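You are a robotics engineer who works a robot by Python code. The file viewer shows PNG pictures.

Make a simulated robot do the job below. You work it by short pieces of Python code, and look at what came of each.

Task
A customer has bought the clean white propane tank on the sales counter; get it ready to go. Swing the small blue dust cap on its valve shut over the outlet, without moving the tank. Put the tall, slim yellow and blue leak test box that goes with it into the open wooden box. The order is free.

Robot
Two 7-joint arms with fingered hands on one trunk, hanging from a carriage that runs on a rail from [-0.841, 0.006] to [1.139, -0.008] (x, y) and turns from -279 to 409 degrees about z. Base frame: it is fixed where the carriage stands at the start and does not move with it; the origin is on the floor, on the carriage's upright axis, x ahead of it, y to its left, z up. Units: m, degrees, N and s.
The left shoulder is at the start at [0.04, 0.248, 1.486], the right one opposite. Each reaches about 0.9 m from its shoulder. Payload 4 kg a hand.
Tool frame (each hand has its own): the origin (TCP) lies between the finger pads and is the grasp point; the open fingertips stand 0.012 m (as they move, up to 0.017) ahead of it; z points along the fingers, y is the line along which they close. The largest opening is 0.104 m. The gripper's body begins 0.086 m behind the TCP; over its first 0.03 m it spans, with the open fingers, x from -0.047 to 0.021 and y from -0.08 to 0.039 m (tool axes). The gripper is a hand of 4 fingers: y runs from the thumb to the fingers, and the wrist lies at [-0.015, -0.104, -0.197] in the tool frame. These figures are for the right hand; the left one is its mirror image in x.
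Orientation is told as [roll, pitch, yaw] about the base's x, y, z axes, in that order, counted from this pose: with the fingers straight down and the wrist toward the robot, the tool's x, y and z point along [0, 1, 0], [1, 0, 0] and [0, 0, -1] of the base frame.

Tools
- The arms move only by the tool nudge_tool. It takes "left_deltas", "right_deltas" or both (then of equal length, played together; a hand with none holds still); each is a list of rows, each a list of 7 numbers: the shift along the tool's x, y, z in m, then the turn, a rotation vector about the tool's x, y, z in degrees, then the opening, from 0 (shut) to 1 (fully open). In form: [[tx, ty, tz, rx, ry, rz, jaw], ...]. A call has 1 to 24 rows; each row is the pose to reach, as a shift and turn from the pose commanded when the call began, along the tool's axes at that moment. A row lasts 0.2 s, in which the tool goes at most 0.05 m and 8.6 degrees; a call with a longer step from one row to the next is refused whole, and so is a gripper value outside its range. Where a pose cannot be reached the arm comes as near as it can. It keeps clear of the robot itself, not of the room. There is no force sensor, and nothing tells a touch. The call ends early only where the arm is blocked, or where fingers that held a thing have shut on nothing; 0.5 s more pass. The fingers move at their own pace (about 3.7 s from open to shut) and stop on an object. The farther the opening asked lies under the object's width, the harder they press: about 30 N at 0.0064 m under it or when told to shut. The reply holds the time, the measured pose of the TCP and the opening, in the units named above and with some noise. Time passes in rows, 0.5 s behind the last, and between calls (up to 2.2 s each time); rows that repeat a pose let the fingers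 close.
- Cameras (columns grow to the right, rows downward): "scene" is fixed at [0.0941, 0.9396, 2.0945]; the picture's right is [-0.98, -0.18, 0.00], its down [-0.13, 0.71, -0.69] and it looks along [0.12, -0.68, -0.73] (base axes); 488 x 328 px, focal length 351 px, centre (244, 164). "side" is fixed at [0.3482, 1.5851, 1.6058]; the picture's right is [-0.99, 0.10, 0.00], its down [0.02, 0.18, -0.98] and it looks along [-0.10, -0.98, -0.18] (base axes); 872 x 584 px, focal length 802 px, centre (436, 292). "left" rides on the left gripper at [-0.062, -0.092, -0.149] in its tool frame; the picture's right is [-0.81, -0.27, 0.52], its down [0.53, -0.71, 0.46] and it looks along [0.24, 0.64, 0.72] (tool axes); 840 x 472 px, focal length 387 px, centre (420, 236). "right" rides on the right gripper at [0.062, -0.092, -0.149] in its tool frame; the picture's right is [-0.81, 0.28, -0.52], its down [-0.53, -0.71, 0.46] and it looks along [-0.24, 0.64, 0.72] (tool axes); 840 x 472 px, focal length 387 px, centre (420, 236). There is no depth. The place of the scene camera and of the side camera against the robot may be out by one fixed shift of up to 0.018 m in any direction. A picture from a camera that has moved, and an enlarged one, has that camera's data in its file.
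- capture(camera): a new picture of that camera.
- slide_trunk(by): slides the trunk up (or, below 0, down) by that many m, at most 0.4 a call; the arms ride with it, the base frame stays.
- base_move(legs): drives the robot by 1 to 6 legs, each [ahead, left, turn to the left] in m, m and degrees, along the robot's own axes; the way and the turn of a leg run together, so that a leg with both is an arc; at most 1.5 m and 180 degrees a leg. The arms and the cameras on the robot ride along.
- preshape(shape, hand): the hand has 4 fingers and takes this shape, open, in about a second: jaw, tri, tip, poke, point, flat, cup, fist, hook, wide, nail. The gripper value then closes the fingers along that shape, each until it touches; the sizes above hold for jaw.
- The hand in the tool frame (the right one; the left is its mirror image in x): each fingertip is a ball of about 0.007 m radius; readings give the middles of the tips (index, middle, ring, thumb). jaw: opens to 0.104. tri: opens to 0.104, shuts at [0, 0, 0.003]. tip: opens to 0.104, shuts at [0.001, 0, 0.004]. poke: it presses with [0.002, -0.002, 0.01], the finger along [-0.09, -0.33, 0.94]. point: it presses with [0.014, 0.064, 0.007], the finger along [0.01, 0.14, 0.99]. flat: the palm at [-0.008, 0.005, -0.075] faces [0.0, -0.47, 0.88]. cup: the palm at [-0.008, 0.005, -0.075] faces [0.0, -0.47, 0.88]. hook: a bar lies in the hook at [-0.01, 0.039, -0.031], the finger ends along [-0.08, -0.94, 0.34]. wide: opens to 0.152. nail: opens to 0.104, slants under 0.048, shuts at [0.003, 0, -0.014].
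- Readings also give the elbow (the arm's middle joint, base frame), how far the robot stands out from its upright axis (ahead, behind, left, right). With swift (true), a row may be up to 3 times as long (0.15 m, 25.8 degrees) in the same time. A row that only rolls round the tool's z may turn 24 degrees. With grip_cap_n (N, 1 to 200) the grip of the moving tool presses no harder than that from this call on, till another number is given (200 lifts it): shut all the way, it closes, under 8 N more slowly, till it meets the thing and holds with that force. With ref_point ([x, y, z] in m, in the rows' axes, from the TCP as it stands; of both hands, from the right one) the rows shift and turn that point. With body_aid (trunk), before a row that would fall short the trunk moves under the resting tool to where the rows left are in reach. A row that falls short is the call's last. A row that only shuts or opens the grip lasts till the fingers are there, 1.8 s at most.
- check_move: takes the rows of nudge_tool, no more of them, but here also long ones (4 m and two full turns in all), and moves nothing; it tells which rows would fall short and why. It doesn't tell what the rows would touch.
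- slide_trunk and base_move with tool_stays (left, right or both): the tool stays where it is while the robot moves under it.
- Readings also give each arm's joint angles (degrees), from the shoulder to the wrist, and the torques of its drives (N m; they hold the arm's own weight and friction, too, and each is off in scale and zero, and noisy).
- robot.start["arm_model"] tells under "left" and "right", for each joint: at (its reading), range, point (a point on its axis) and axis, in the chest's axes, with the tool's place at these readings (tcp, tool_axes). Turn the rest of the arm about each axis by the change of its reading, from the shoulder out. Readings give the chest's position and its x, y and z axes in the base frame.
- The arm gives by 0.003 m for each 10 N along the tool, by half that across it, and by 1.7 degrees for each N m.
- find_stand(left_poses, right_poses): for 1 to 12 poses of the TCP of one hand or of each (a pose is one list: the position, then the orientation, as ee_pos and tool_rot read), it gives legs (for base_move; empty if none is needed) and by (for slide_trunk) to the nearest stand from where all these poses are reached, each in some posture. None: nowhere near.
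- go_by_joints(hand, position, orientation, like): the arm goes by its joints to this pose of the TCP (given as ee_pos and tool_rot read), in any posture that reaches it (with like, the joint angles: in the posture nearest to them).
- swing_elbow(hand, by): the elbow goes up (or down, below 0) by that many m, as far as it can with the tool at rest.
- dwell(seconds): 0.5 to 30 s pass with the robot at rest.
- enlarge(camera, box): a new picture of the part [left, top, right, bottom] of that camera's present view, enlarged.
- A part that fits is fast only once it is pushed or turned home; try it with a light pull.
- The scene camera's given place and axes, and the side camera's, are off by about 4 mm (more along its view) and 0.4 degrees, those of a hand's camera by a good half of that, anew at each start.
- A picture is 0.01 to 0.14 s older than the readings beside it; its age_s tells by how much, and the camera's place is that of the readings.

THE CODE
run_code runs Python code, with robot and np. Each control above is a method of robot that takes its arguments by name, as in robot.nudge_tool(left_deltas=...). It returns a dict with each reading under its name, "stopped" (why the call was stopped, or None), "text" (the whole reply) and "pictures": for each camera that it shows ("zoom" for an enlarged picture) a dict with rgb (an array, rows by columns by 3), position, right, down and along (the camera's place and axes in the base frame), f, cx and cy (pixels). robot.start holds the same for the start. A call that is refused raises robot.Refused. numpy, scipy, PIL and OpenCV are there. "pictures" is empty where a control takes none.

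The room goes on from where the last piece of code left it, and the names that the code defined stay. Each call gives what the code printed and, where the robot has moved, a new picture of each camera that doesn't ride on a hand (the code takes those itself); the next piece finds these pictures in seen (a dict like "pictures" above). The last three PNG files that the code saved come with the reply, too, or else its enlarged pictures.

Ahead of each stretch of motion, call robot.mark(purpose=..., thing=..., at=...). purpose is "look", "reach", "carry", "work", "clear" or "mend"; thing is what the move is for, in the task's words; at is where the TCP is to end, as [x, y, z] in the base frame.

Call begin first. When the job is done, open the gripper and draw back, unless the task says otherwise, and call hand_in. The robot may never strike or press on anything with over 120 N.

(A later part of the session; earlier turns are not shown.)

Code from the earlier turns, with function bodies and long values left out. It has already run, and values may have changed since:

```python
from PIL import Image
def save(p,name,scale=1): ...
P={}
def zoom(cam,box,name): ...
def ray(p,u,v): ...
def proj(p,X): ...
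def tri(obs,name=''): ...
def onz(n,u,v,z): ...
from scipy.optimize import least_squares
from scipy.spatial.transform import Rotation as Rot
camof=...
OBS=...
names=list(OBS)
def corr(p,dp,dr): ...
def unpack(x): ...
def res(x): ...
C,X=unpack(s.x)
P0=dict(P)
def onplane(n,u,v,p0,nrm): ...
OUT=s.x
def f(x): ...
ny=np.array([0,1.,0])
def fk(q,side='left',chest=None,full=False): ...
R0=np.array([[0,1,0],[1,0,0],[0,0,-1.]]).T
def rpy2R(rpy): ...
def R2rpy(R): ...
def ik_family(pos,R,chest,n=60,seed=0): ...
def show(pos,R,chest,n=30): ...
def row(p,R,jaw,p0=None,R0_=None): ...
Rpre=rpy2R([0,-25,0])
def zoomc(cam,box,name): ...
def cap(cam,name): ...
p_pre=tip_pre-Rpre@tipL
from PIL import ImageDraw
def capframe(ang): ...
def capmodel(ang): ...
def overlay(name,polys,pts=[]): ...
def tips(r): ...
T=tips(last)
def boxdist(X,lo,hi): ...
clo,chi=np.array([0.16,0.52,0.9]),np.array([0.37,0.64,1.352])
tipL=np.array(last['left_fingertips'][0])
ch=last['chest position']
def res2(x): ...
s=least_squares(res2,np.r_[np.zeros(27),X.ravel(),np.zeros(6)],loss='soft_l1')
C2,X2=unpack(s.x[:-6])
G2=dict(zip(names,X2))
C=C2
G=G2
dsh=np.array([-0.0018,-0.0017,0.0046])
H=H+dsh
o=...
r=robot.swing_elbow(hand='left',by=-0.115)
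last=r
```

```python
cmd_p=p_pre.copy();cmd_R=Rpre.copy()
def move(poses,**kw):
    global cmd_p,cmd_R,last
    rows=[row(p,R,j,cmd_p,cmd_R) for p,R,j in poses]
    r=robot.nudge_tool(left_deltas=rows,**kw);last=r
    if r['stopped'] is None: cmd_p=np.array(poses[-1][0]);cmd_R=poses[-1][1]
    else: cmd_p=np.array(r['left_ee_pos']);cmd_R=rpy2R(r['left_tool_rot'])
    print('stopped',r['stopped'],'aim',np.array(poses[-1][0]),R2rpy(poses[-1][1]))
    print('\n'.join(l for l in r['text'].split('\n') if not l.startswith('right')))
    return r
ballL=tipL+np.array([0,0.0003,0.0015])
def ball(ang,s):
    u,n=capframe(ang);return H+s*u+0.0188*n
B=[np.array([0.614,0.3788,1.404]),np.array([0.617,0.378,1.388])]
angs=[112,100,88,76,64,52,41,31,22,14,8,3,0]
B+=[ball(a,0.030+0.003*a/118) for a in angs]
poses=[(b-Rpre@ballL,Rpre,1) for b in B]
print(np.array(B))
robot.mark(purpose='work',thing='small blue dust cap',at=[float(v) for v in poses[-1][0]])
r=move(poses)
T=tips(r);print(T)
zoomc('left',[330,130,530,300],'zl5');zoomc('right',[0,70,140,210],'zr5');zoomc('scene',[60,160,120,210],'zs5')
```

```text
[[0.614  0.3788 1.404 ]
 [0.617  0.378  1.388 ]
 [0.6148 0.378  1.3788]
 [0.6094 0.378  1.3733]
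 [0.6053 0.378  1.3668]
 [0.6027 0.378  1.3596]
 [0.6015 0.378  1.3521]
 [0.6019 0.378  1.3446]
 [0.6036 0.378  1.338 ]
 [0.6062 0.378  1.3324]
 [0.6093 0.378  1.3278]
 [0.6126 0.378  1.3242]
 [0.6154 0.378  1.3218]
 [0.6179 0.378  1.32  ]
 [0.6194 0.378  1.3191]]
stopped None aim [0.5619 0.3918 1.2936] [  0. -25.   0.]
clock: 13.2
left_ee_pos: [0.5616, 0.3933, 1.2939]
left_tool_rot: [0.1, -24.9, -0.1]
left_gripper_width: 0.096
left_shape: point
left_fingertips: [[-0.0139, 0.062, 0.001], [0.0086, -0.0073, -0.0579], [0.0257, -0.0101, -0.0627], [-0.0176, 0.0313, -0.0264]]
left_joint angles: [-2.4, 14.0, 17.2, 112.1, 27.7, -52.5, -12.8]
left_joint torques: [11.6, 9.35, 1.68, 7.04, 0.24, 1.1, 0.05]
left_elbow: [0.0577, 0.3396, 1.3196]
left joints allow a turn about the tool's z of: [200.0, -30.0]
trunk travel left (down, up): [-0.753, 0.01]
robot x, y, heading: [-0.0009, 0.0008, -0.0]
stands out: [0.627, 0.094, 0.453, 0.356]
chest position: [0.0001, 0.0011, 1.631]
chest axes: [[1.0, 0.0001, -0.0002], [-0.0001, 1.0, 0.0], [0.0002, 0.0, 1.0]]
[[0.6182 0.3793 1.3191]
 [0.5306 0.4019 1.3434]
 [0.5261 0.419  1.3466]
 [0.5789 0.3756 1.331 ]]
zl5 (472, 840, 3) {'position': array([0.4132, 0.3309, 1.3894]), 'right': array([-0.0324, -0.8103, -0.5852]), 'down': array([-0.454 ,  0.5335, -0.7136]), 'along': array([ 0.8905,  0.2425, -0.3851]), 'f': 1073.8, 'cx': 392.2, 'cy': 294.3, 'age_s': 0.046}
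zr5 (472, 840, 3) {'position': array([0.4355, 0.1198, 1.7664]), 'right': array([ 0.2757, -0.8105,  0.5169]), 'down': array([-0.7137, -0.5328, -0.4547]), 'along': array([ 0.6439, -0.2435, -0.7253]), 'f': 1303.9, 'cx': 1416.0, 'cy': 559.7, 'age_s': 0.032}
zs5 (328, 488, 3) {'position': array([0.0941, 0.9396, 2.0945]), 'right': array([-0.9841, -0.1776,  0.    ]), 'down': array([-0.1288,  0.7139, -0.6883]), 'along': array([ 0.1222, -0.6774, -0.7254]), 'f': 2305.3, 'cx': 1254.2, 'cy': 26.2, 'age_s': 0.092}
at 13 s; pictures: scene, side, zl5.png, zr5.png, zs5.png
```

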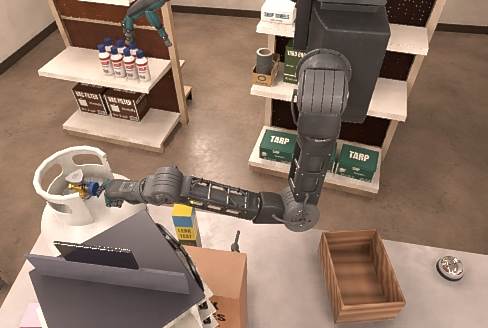

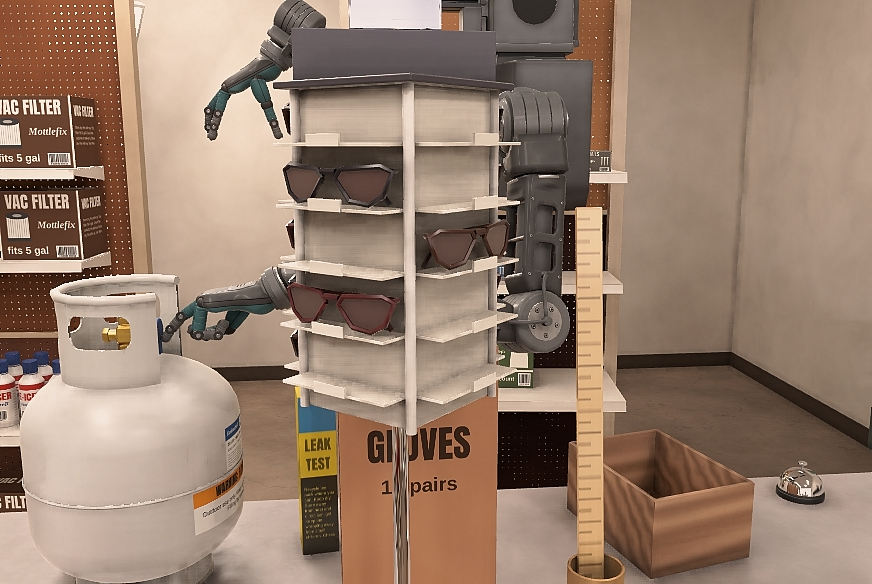

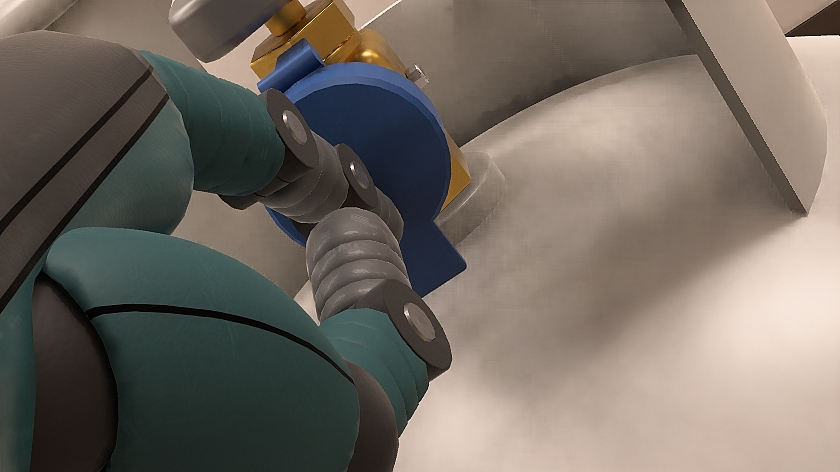

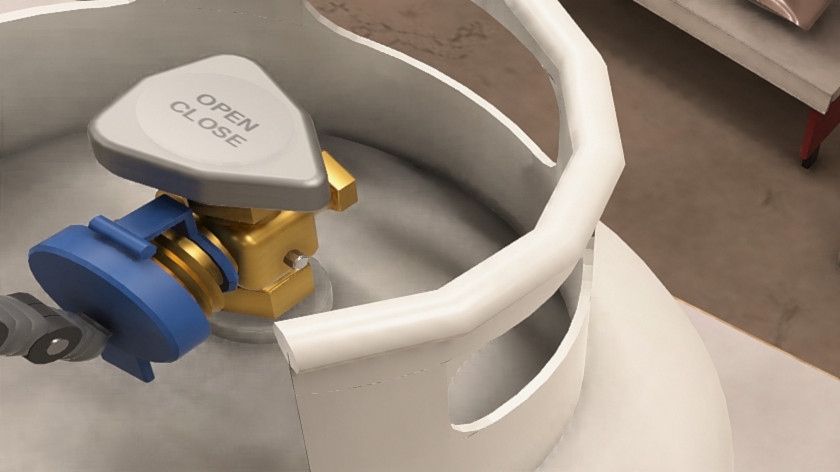

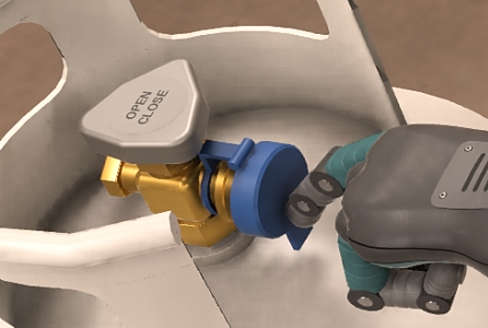

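```python
zoomc('side',[135,305,195,365],'zd6')
zoomc('right',[0,115,80,190],'zr6');P['zr6']=corr(P['zr6'],*C['R']);overlay('zr6',capmodel(0))
print(proj(P['zd6'],np.array([[0.6264,0.378,1.347],[0.6264,0.378,1.293]])))
```

```text
zd6 (584, 872, 3) {'position': array([0.3482, 1.5851, 1.6058]), 'right': array([-0.9946,  0.1033,  0.    ]), 'down': array([ 0.019 ,  0.1834, -0.9829]), 'along': array([-0.1015, -0.9776, -0.1844]), 'f': 7808.7, 'cx': 3073.7, 'cy': -126.5, 'age_s': 0.061}
zr6 (472, 840, 3) {'position': array([0.4355, 0.1198, 1.7664]), 'right': array([ 0.2757, -0.8105,  0.5169]), 'down': array([-0.7137, -0.5328, -0.4547]), 'along': array([ 0.6439, -0.2435, -0.7253]), 'f': 2433.9, 'cx': 2643.2, 'cy': 761.5, 'age_s': 0.032}
[[382.9438 135.1674]
 [405.7523 479.6147]]
at 13 s; pictures: zd6.png, zr6.png
```

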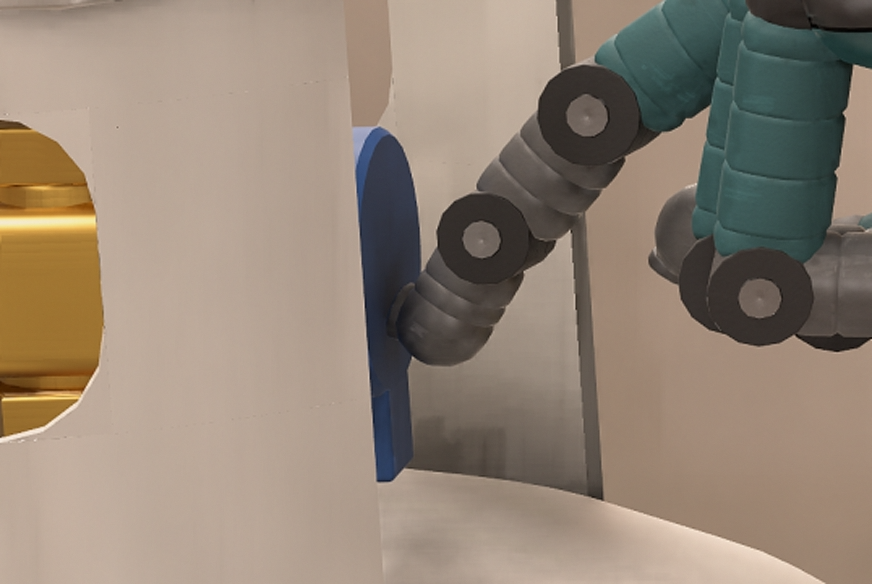

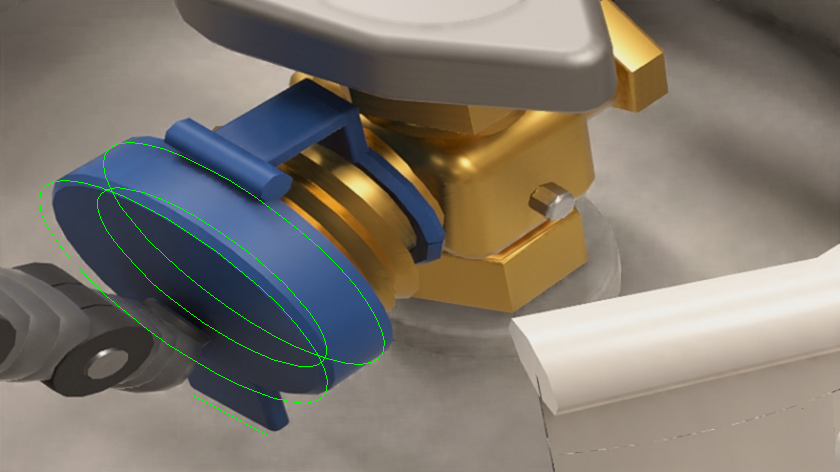

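```python
p_end=cmd_p.copy()
robot.mark(purpose='work',thing='small blue dust cap',at=[float(v) for v in p_end+[0.002,0,0]])
r=move([(p_end+[0.002,0,0],Rpre,1)]);print(tips(r)[0])
zoomc('side',[135,305,195,365],'zd7')
from scipy.spatial.transform import Slerp
def slerp(Ra,Rb,t): return Slerp([0,1],Rot.from_matrix([Ra,Rb]))(float(np.clip(t,0,1))).as_matrix()
def ease(t): return 3*t*t-2*t**3
def bez(pts,t):
    pts=[np.array(p,float) for p in pts]
    while len(pts)>1: pts=[a+(b-a)*t for a,b in zip(pts,pts[1:])]
    return pts[0]
boxc=np.mean([G[k] for k in 'ABCD'],0);Rg=rpy2R([0,0,7.8])
p_g=boxc-Rg@np.array([0.005,0,0])-[0,0,0.035];p_ab=p_g+[0,0,0.085];print(boxc,p_g)
s0=cmd_p.copy();N=9
poses=[(bez([s0,s0+[-0.06,0,0.005],p_ab+[0.02,0.01,0.04],p_ab],ease(i/N)),slerp(Rpre,Rg,ease(max(0,(i-1)/(N-1)))),1) for i in range(1,N+1)]
print(robot.check_move(left_deltas=[row(p,R,j,cmd_p,cmd_R) for p,R,j in poses])['text'])
robot.mark(purpose='reach',thing='leak test box',at=[float(v) for v in p_ab])
r=move(poses)
zoomc('side',[135,305,195,365],'zd8');cap('left','left3')
```

```text
stopped None aim [0.5639 0.3918 1.2936] [  0. -25.   0.]
clock: 14.0
left_ee_pos: [0.5619, 0.3904, 1.293]
left_tool_rot: [0.0, -25.2, -0.1]
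left_gripper_width: 0.096
left_shape: point
left_fingertips: [[-0.0137, 0.0598, 0.001], [0.0086, -0.0073, -0.0579], [0.0257, -0.0101, -0.0627], [-0.0176, 0.0313, -0.0264]]
left_joint angles: [-2.2, 14.0, 17.1, 111.9, 27.8, -52.2, -13.0]
left_joint torques: [13.44, 9.17, 1.64, 6.05, 0.1, 1.26, 0.07]
left_elbow: [0.0568, 0.334, 1.3159]
left joints allow a turn about the tool's z of: [200.0, -30.0]
trunk travel left (down, up): [-0.753, 0.01]
robot x, y, heading: [-0.001, 0.0008, -0.0]
stands out: [0.627, 0.094, 0.453, 0.356]
chest position: [-0.0002, 0.0011, 1.6311]
chest axes: [[1.0, 0.0001, -0.0005], [-0.0001, 1.0, 0.0], [0.0005, 0.0, 1.0]]
[0.6164 0.3766 1.3176]
zd7 (584, 872, 3) {'position': array([0.3482, 1.5851, 1.6058]), 'right': array([-0.9946,  0.1033,  0.    ]), 'down': array([ 0.019 ,  0.1834, -0.9829]), 'along': array([-0.1015, -0.9776, -0.1844]), 'f': 7808.7, 'cx': 3073.7, 'cy': -126.5, 'age_s': 0.075}
[0.4057 0.3165 1.209 ] [0.4064 0.3115 1.174 ]
every row is in reach
left fingertips at the last pose, as now bent (base frame): [[0.468, 0.306, 1.258], [0.398, 0.319, 1.317], [0.393, 0.335, 1.322], [0.44, 0.298, 1.286]]
stopped None aim [0.4064 0.3115 1.259 ] [0.  0.  7.8]
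clock: 16.2
left_ee_pos: [0.4065, 0.3118, 1.2603]
left_tool_rot: [-0.2, -0.2, 7.9]
left_gripper_width: 0.0
left_shape: point
left_fingertips: [[-0.0134, 0.0627, 0.0004], [0.0086, -0.0073, -0.0579], [0.0257, -0.0101, -0.0627], [-0.0176, 0.0313, -0.0264]]
left_joint angles: [-17.2, 12.1, 8.4, 134.4, 9.4, -81.1, 9.7]
left_joint torques: [6.66, 5.18, 1.62, 6.85, 0.04, 0.56, 0.05]
left_elbow: [-0.0234, 0.322, 1.3179]
left joints allow a turn about the tool's z of: [230.0, -60.0]
trunk travel left (down, up): [-0.753, 0.01]
robot x, y, heading: [-0.0009, 0.0008, -0.0]
stands out: [0.603, 0.094, 0.381, 0.356]
chest position: [0.0008, -0.0012, 1.6295]
chest axes: [[1.0, 0.0, 0.0], [0.0, 1.0, -0.0001], [0.0, 0.0001, 1.0]]
zd8 (584, 872, 3) {'position': array([0.3482, 1.5851, 1.6058]), 'right': array([-0.9946,  0.1033,  0.    ]), 'down': array([ 0.019 ,  0.1834, -0.9829]), 'along': array([-0.1015, -0.9776, -0.1844]), 'f': 7808.7, 'cx': 3073.7, 'cy': -126.5, 'age_s': 0.064}
at 16 s; pictures: scene, side, zd7.png, zd8.png, left3.png
```

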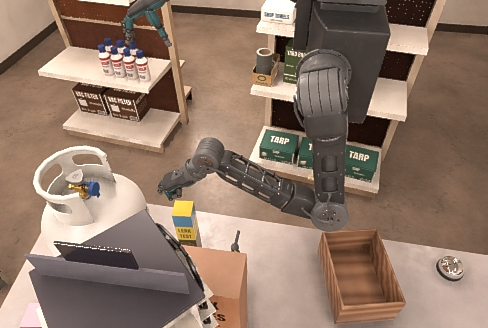

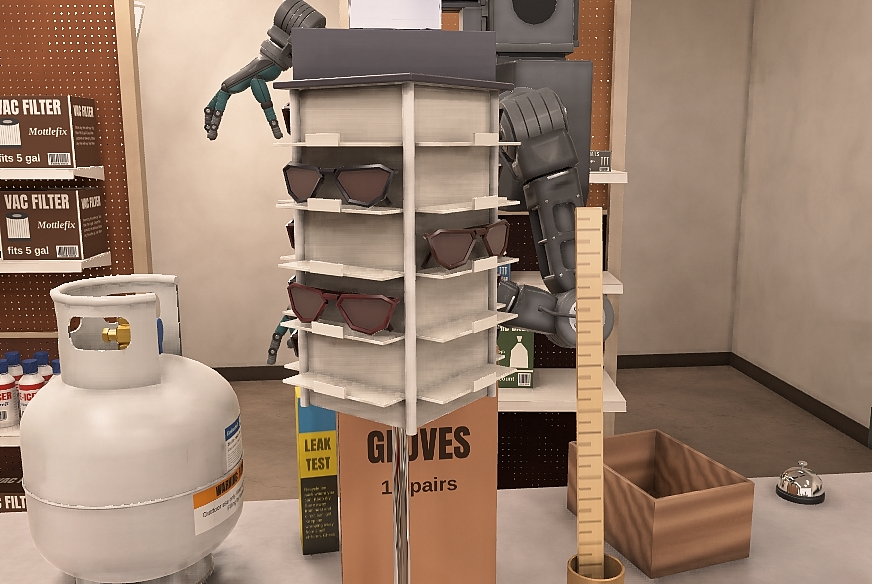

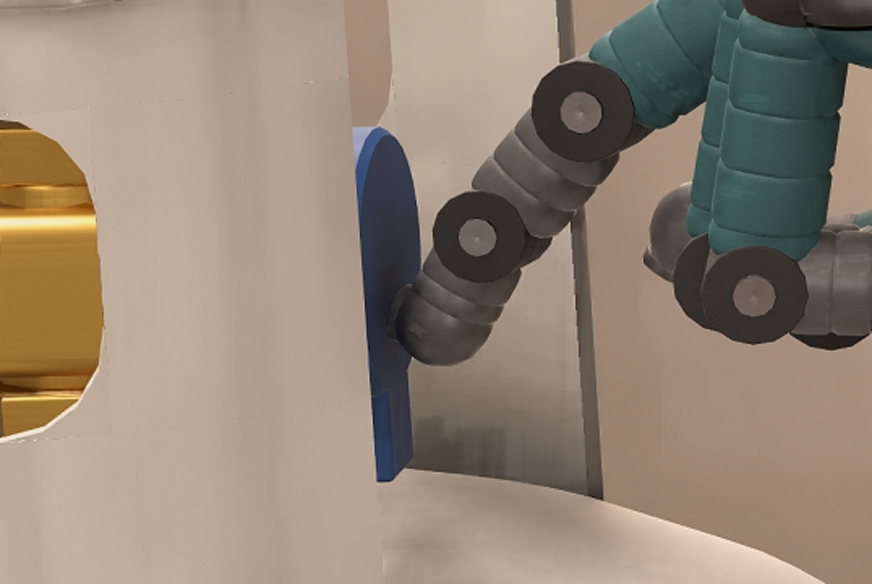

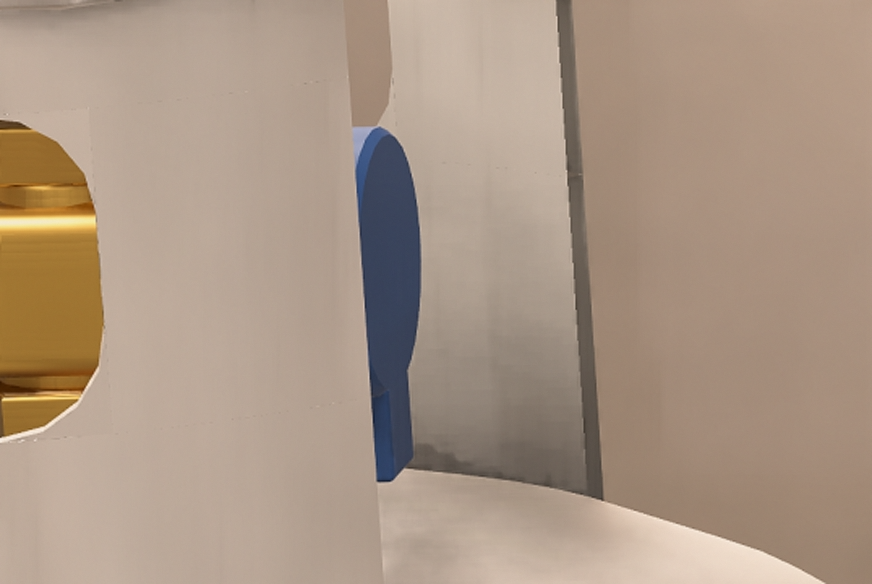

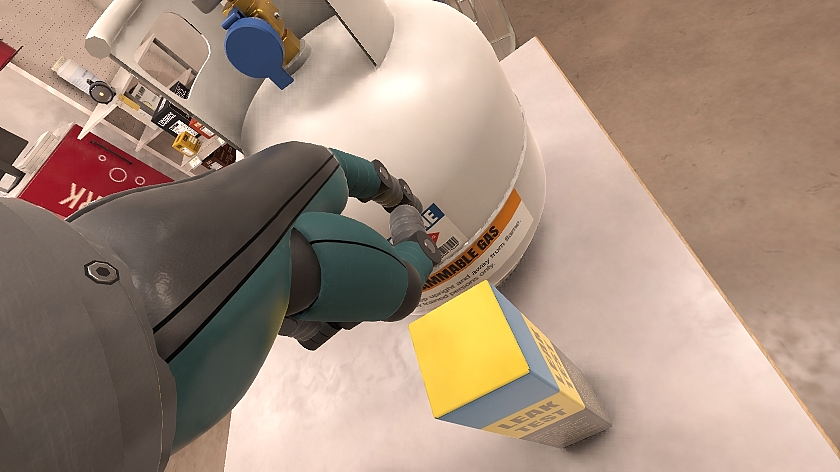

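```python
Rm=Rg@R0.T
P['left3']=corr(P['left3'],Rm@C['L'][0],Rm@C['L'][1])
for k,(u,v) in zip('ABCD',[(487,280),(530,371),(435,418),(408,324)]):
    print(k,onz('left3',u,v,1.209),G[k]);tri([('left3',u,v)]+OBS[k],k)
r=robot.preshape(shape='jaw',hand='left');last=r;print(r['left_fingertips'],r['left_gripper_width'],r['left_ee_pos'])
for z in [1.33,1.35]:
  for y in [0.31,0.26]:
    print(z,y,robot.check_move(left_deltas=[row(p_g,Rg,0.5,cmd_p,cmd_R),row([0.406,y,z],Rg,0.5,cmd_p,cmd_R)])['text'])
```

```text
A [0.4368 0.2916 1.209 ] [0.4387 0.2919 1.2095]
A [0.4383 0.2918 1.2092] res mm [np.float64(1.5), np.float64(0.4), np.float64(1.1), np.float64(0.5)]
B [0.3793 0.2845 1.209 ] [0.3805 0.2836 1.2092]
B [0.3798 0.2841 1.2103] res mm [np.float64(0.8), np.float64(0.9), np.float64(0.1)]
C [0.372  0.3419 1.209 ] [0.3728 0.3414 1.2087]
C [0.3725 0.3418 1.209 ] res mm [np.float64(0.5), np.float64(0.4), np.float64(0.2)]
D [0.4305 0.3496 1.209 ] [0.431  0.3491 1.2086]
D [0.4309 0.3494 1.2088] res mm [np.float64(0.4), np.float64(0.1), np.float64(0.7), np.float64(0.5)]
[[-0.0065, 0.0581, 0.0027], [0.0106, 0.0504, 0.0051], [0.0276, 0.0488, 0.0017], [-0.0021, -0.0534, 0.0023]] 0.0951 [0.4065, 0.3119, 1.2603]
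1.33 0.31 every row is in reach
left fingertips at the last pose, as now bent (base frame): [[0.463, 0.312, 1.327], [0.46, 0.328, 1.325], [0.454, 0.344, 1.328], [0.35, 0.301, 1.328]]
1.33 0.26 every row is in reach
left fingertips at the last pose, as now bent (base frame): [[0.463, 0.262, 1.327], [0.46, 0.278, 1.325], [0.454, 0.294, 1.328], [0.35, 0.251, 1.328]]
1.35 0.31 every row is in reach
left fingertips at the last pose, as now bent (base frame): [[0.463, 0.312, 1.347], [0.46, 0.328, 1.345], [0.454, 0.344, 1.348], [0.35, 0.301, 1.348]]
1.35 0.26 every row is in reach
left fingertips at the last pose, as now bent (base frame): [[0.463, 0.262, 1.347], [0.46, 0.278, 1.345], [0.454, 0.294, 1.348], [0.35, 0.251, 1.348]]
at 17 s; pictures: scene, side
```

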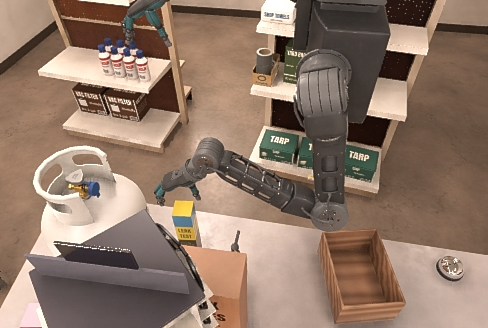

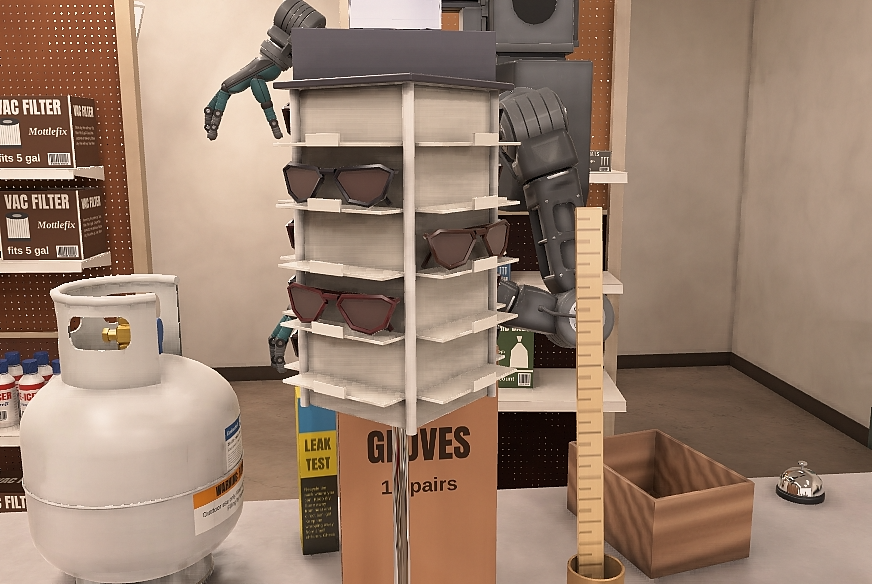

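```python
p_g=p_g+[-0.0005,0,0]
robot.mark(purpose='reach',thing='leak test box',at=[float(v) for v in p_g])
s0=cmd_p.copy();N=5
poses=[(s0+(p_g-s0)*ease(i/N),Rg,j) for i,j in zip(range(1,N+1),[0.95,0.95,0.9,0.85,0.8])]+[(p_g,Rg,0)]
r=move(poses,grip_cap_n=15)
cap('left','left4');zoomc('scene',[140,160,230,260],'zs9');zoomc('side',[250,340,380,570],'zd9')
```

```text
stopped None aim [0.4059 0.3115 1.174 ] [0.  0.  7.8]
clock: 20.5
left_ee_pos: [0.4065, 0.3119, 1.1733]
left_tool_rot: [-0.1, 0.3, 7.8]
left_gripper_width: 0.0662
left_shape: jaw
left_fingertips: [[-0.0037, 0.0419, 0.007], [0.0123, 0.0331, 0.0036], [0.0277, 0.038, 0.0011], [-0.0004, -0.0365, 0.0022]]
left_joint angles: [-21.5, 12.3, 5.5, 123.7, 7.1, -66.2, 10.9]
left_joint torques: [5.9, 5.42, 1.77, 7.47, -0.06, 0.88, 0.03]
left_elbow: [-0.0471, 0.3193, 1.327]
left joints allow a turn about the tool's z of: [230.0, -40.0]
trunk travel left (down, up): [-0.753, 0.01]
robot x, y, heading: [-0.0009, 0.0008, -0.0]
stands out: [0.603, 0.107, 0.378, 0.356]
chest position: [0.0008, -0.0012, 1.6293]
chest axes: [[1.0, 0.0, 0.0], [0.0, 1.0, 0.0], [0.0, 0.0, 1.0]]
zs9 (328, 488, 3) {'position': array([0.0941, 0.9396, 2.0945]), 'right': array([-0.9841, -0.1776,  0.    ]), 'down': array([-0.1288,  0.7139, -0.6883]), 'along': array([ 0.1222, -0.6774, -0.7254]), 'f': 1152.7, 'cx': 437.5, 'cy': 13.1, 'age_s': 0.091}
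zd9 (584, 872, 3) {'position': array([0.3482, 1.5851, 1.6058]), 'right': array([-0.9946,  0.1033,  0.    ]), 'down': array([ 0.019 ,  0.1834, -0.9829]), 'along': array([-0.1015, -0.9776, -0.1844]), 'f': 2037.1, 'cx': 743.2, 'cy': -121.9, 'age_s': 0.127}
at 21 s; pictures: scene, side, left4.png, zs9.png, zd9.png
```

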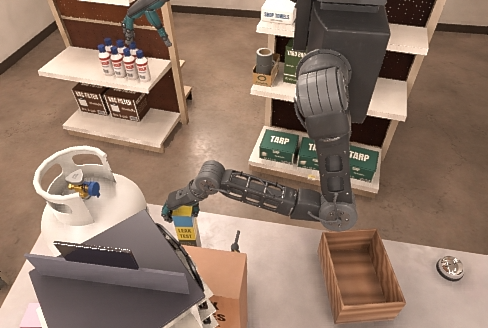

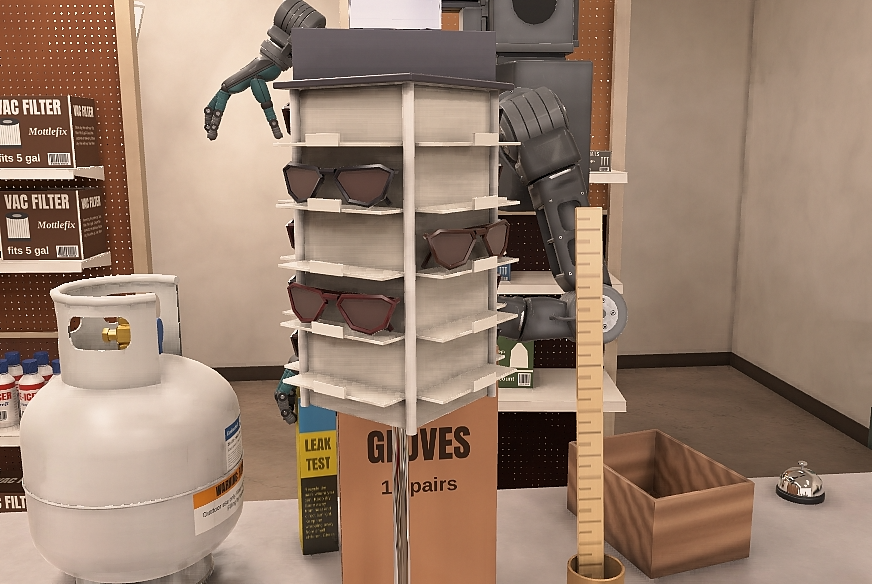

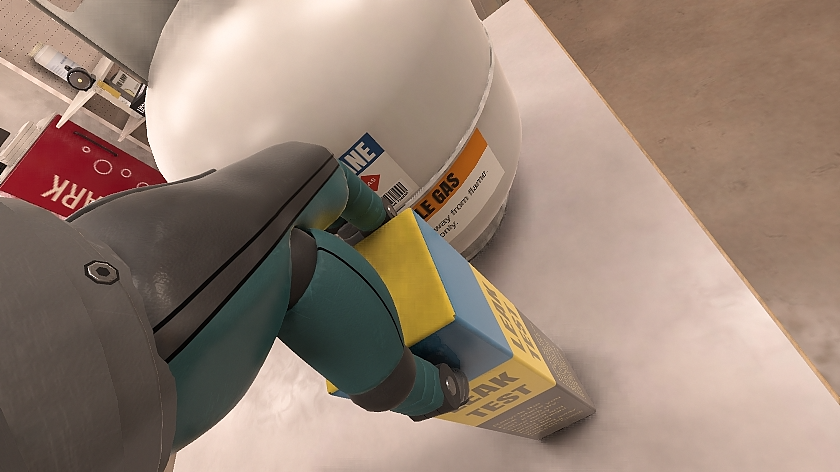

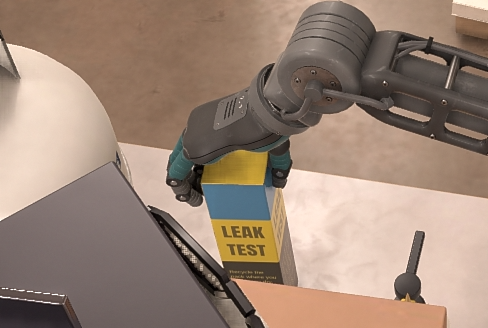

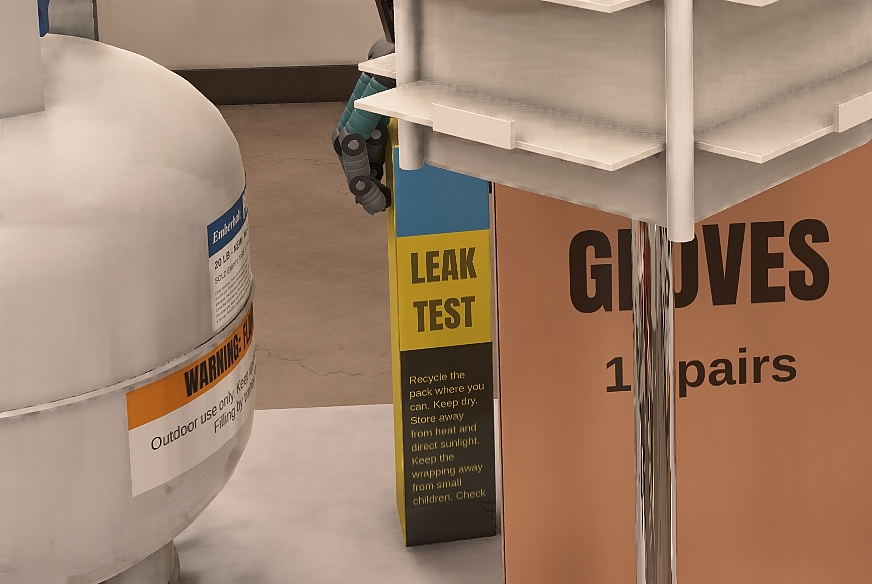

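```python
r=robot.capture(camera='left');print(r['text'])
zoomc('left',[310,160,470,280],'zl10');zoomc('side',[265,370,325,435],'zd10');zoomc('scene',[155,195,205,230],'zs10')
print(robot.check_move(left_deltas=[row(p_g,Rg,0,cmd_p,cmd_R)])['text'])
P['left4']=corr(P['left4'],Rm@C['L'][0],Rm@C['L'][1])
print(onz('left4',412,208,1.209),onz('left4',455,317,1.209),onz('left4',596,410,.94),onz('left4',540,440,.94))
```

```text
taken
zl10 (472, 840, 3) {'position': array([0.3242, 0.2392, 1.323 ]), 'right': array([-0.1648, -0.8416, -0.5144]), 'down': array([-0.7814,  0.4296, -0.4526]), 'along': array([ 0.6019,  0.3273, -0.7284]), 'f': 1521.2, 'cx': 538.0, 'cy': 298.9, 'age_s': 0.044}
zd10 (584, 872, 3) {'position': array([0.3482, 1.5851, 1.6058]), 'right': array([-0.9946,  0.1033,  0.    ]), 'down': array([ 0.019 ,  0.1834, -0.9829]), 'along': array([-0.1015, -0.9776, -0.1844]), 'f': 7208.0, 'cx': 1702.8, 'cy': -700.8, 'age_s': 0.127}
zs10 (328, 488, 3) {'position': array([0.0941, 0.9396, 2.0945]), 'right': array([-0.9841, -0.1776,  0.    ]), 'down': array([-0.1288,  0.7139, -0.6883]), 'along': array([ 0.1222, -0.6774, -0.7254]), 'f': 3293.3, 'cx': 843.8, 'cy': -290.5, 'age_s': 0.091}
every row is in reach
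left fingertips at the last pose, as now bent (base frame): [[0.448, 0.312, 1.167], [0.437, 0.328, 1.17], [0.44, 0.343, 1.173], [0.369, 0.307, 1.171]]
[0.4362 0.2918 1.209 ] [0.3802 0.2841 1.209 ] [0.3826 0.2836 0.94  ] [0.3722 0.3383 0.94  ]
at 21 s; pictures: scene, side, zl10.png, zd10.png, zs10.png
```

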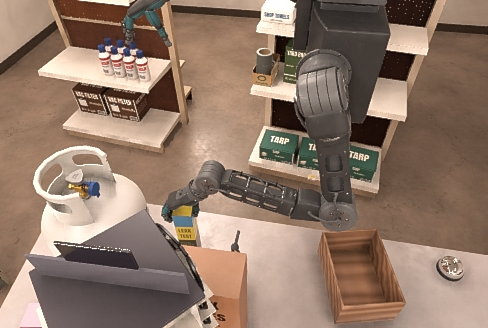

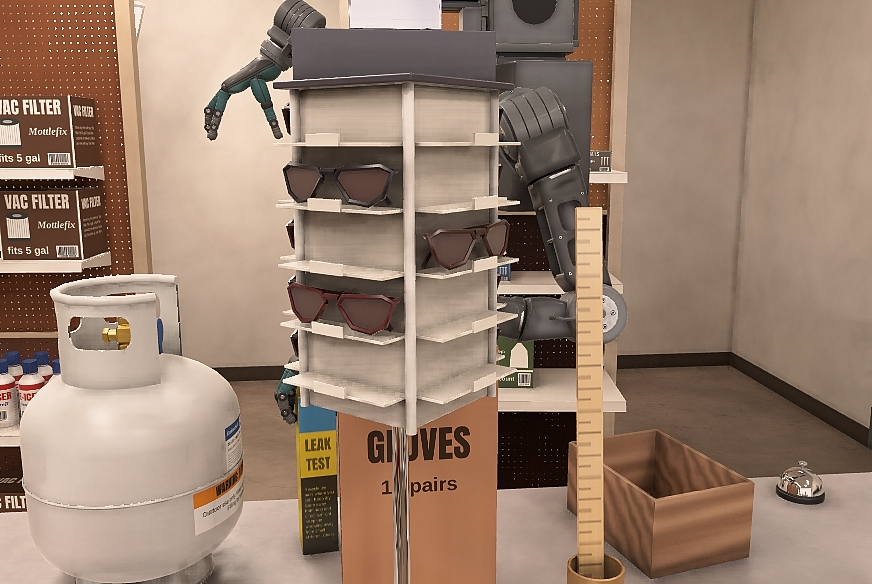

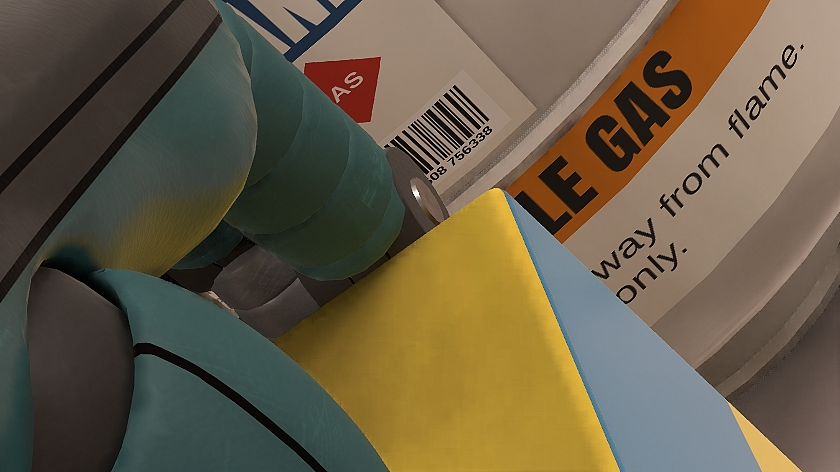

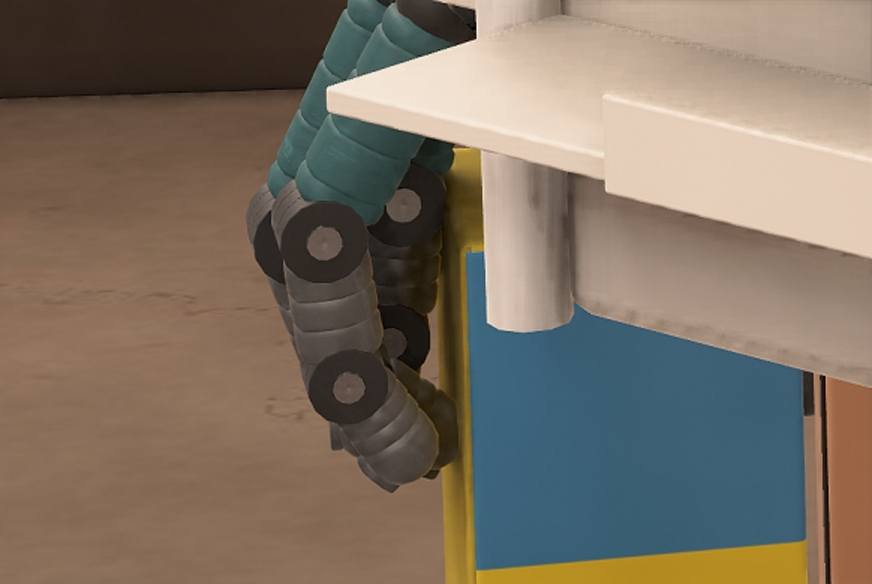

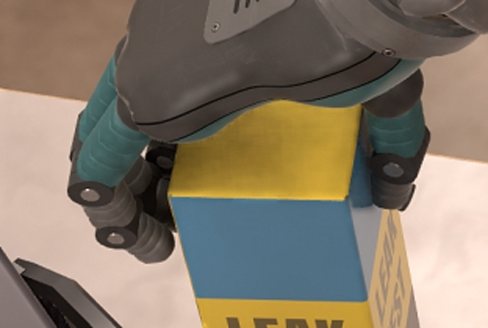

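```python
p_up=np.array([0.41,0.25,1.348])
robot.mark(purpose='carry',thing='leak test box',at=[float(v) for v in p_up])
s0=cmd_p.copy();N=10
poses=[(bez([s0,s0+[0,0,0.08],p_up+[0,0.035,-0.03],p_up],ease(i/N)),Rg,0) for i in range(1,N+1)]
t=robot.check_move(left_deltas=[row(p,R,j,cmd_p,cmd_R) for p,R,j in poses])['text'];print(t)
if t.startswith('every'):
    r=move(poses)
    cap('left','left5');zoomc('scene',[140,125,240,245],'zs11');zoomc('side',[250,260,380,500],'zd11')
```

```text
every row is in reach
left fingertips at the last pose, as now bent (base frame): [[0.452, 0.251, 1.341], [0.441, 0.266, 1.344], [0.444, 0.282, 1.347], [0.373, 0.245, 1.345]]
stopped None aim [0.41  0.25  1.348] [0.  0.  7.8]
clock: 22.9
left_ee_pos: [0.4104, 0.2494, 1.3475]
left_tool_rot: [-0.1, -0.1, 7.8]
left_gripper_width: 0.0659
left_shape: jaw
left_fingertips: [[-0.0063, 0.0421, 0.0073], [0.0109, 0.0333, 0.0038], [0.0277, 0.038, 0.0011], [0.0005, -0.0356, 0.0025]]
left_joint angles: [-3.9, 12.3, -2.6, 142.2, 3.0, -101.4, 16.9]
left_joint torques: [11.17, 2.53, 1.27, 6.87, -0.2, 0.87, 0.08]
left_elbow: [0.0491, 0.3169, 1.3138]
left joints allow a turn about the tool's z of: [240.0, -50.0]
trunk travel left (down, up): [-0.753, 0.01]
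robot x, y, heading: [-0.0009, 0.0008, -0.0]
stands out: [0.603, 0.094, 0.375, 0.356]
chest position: [0.0007, -0.0013, 1.6293]
chest axes: [[1.0, 0.0, -0.0001], [0.0, 1.0, -0.0001], [0.0001, 0.0001, 1.0]]
zs11 (328, 488, 3) {'position': array([0.0941, 0.9396, 2.0945]), 'right': array([-0.9841, -0.1776,  0.    ]), 'down': array([-0.1288,  0.7139, -0.6883]), 'along': array([ 0.1222, -0.6774, -0.7254]), 'f': 960.6, 'cx': 391.6, 'cy': 106.6, 'age_s': 0.079}
zd11 (584, 872, 3) {'position': array([0.3482, 1.5851, 1.6058]), 'right': array([-0.9946,  0.1033,  0.    ]), 'down': array([ 0.019 ,  0.1834, -0.9829]), 'along': array([-0.1015, -0.9776, -0.1844]), 'f': 1952.2, 'cx': 730.4, 'cy': 77.9, 'age_s': 0.115}
at 23 s; pictures: scene, side, left5.png, zs11.png, zd11.png
```

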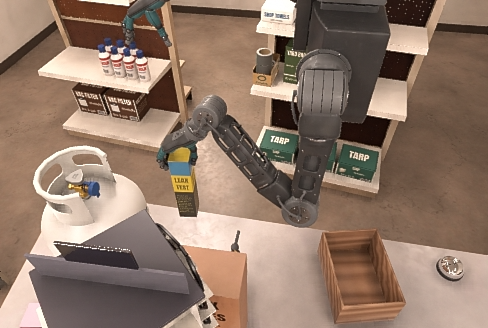

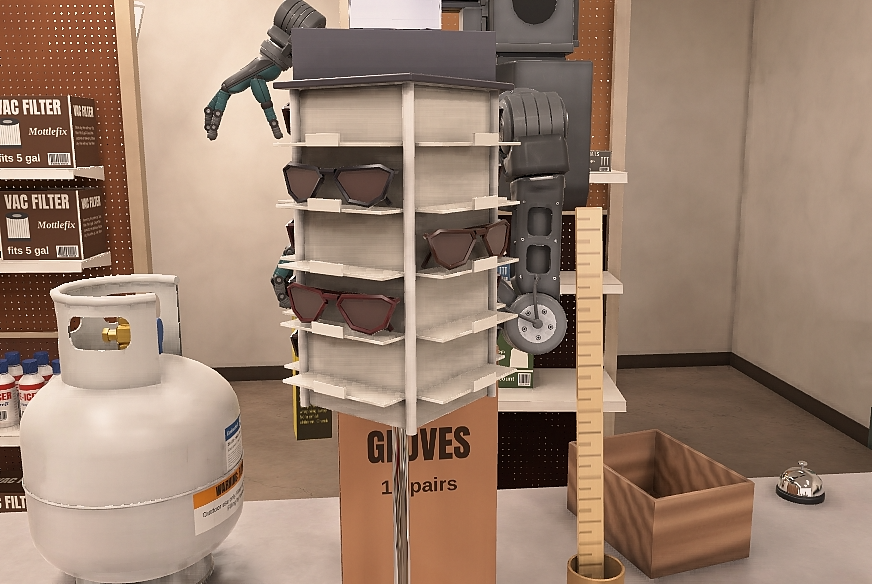

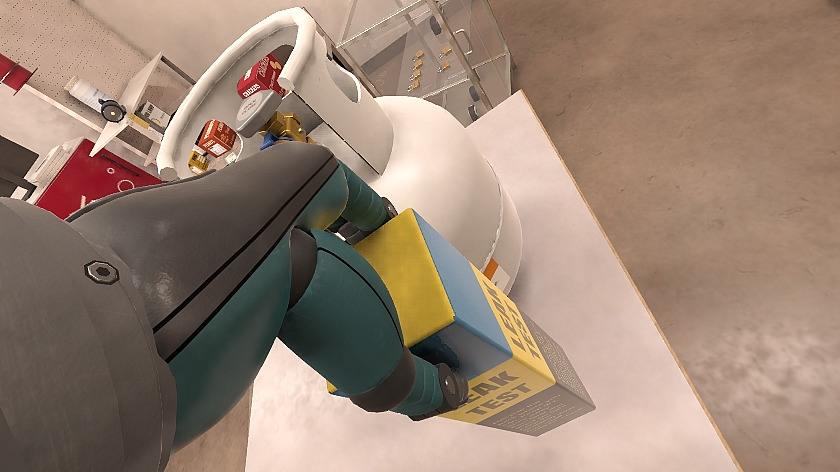

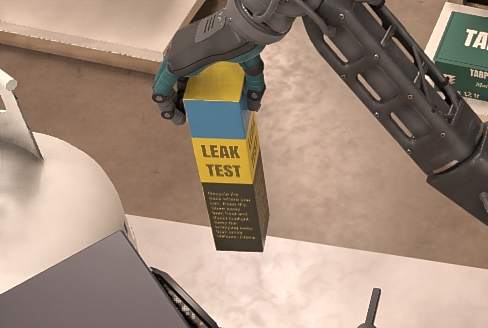

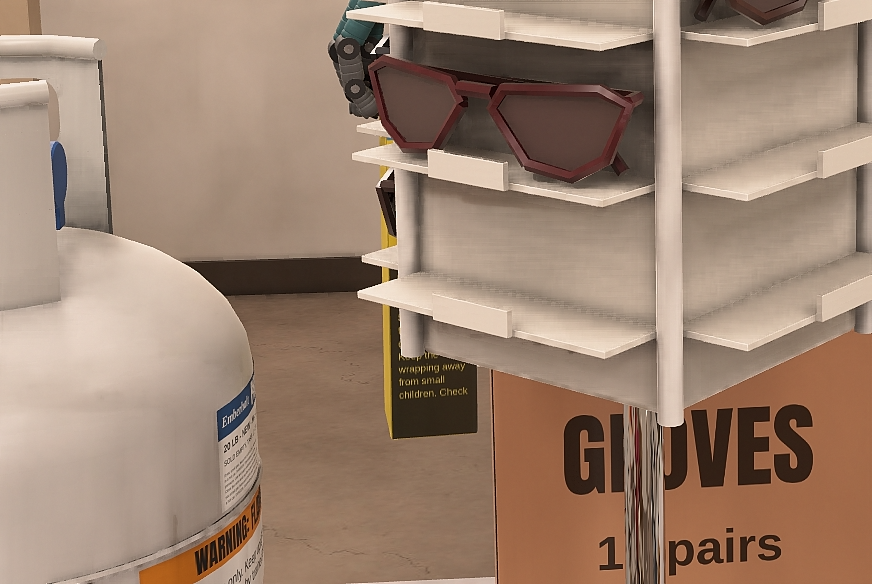

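```python
robot.mark(purpose='carry',thing='leak test box',at=[-0.162,0.314,1.183])
r=robot.base_move(legs=[[-0.57,0,0]]);last=r;print(r['stopped']);print(r['text'])
cap('left','left6');zoomc('scene',[285,150,435,328],'zs12');zoomc('side',[540,260,780,584],'zd12')
```

```text
None
clock: 26.3
left_ee_pos: [-0.1584, 0.2509, 1.3481]
left_tool_rot: [-0.2, 0.0, 7.6]
left_gripper_width: 0.0652
left_shape: jaw
left_fingertips: [[-0.0054, 0.044, 0.0064], [0.0113, 0.0342, 0.0036], [0.0277, 0.038, 0.0011], [0.0005, -0.0356, 0.0025]]
left_joint angles: [-3.9, 12.3, -2.6, 142.2, 3.0, -101.3, 16.8]
left_joint torques: [11.12, 3.26, 1.23, 6.59, -0.14, 0.9, 0.08]
left_elbow: [-0.5189, 0.3207, 1.3096]
right_ee_pos: [-0.0428, 0.0586, 1.6194]
right_tool_rot: [-0.1, 0.0, -0.3]
right_gripper_width: 0.1037
right_shape: jaw
right_fingertips: [[0.0056, 0.0577, 0.0033], [-0.0113, 0.0585, 0.0037], [-0.0284, 0.059, -0.0005], [0.0004, -0.0594, 0.0014]]
right_joint angles: [111.9, 13.6, -85.6, 91.8, -104.7, 91.2, -102.5]
right_joint torques: [17.2, 1.7, 7.95, -2.15, -0.59, -0.13, 0.13]
right_elbow: [-0.2326, -0.2925, 1.7538]
trunk travel left (down, up): [-0.752, 0.011]
robot x, y, heading: [-0.5705, 0.0057, -0.1]
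stands out: [0.603, 0.094, 0.375, 0.356]
chest position: [-0.57, 0.0039, 1.6294]
chest axes: [[1.0, -0.0034, -0.0001], [0.0034, 1.0, -0.0001], [0.0001, 0.0001, 1.0]]
zs12 (328, 488, 3) {'position': array([0.0941, 0.9396, 2.0945]), 'right': array([-0.9841, -0.1776,  0.    ]), 'down': array([-0.1288,  0.7139, -0.6883]), 'along': array([ 0.1222, -0.6774, -0.7254]), 'f': 647.6, 'cx': 38.4, 'cy': 25.8, 'age_s': 0.09}
zd12 (584, 872, 3) {'position': array([0.3482, 1.5851, 1.6058]), 'right': array([-0.9946,  0.1033,  0.    ]), 'down': array([ 0.019 ,  0.1834, -0.9829]), 'along': array([-0.1015, -0.9776, -0.1844]), 'f': 1446.1, 'cx': 86.1, 'cy': 57.7, 'age_s': 0.126}
at 26 s; pictures: scene, side, left6.png, zs12.png, zd12.png
```

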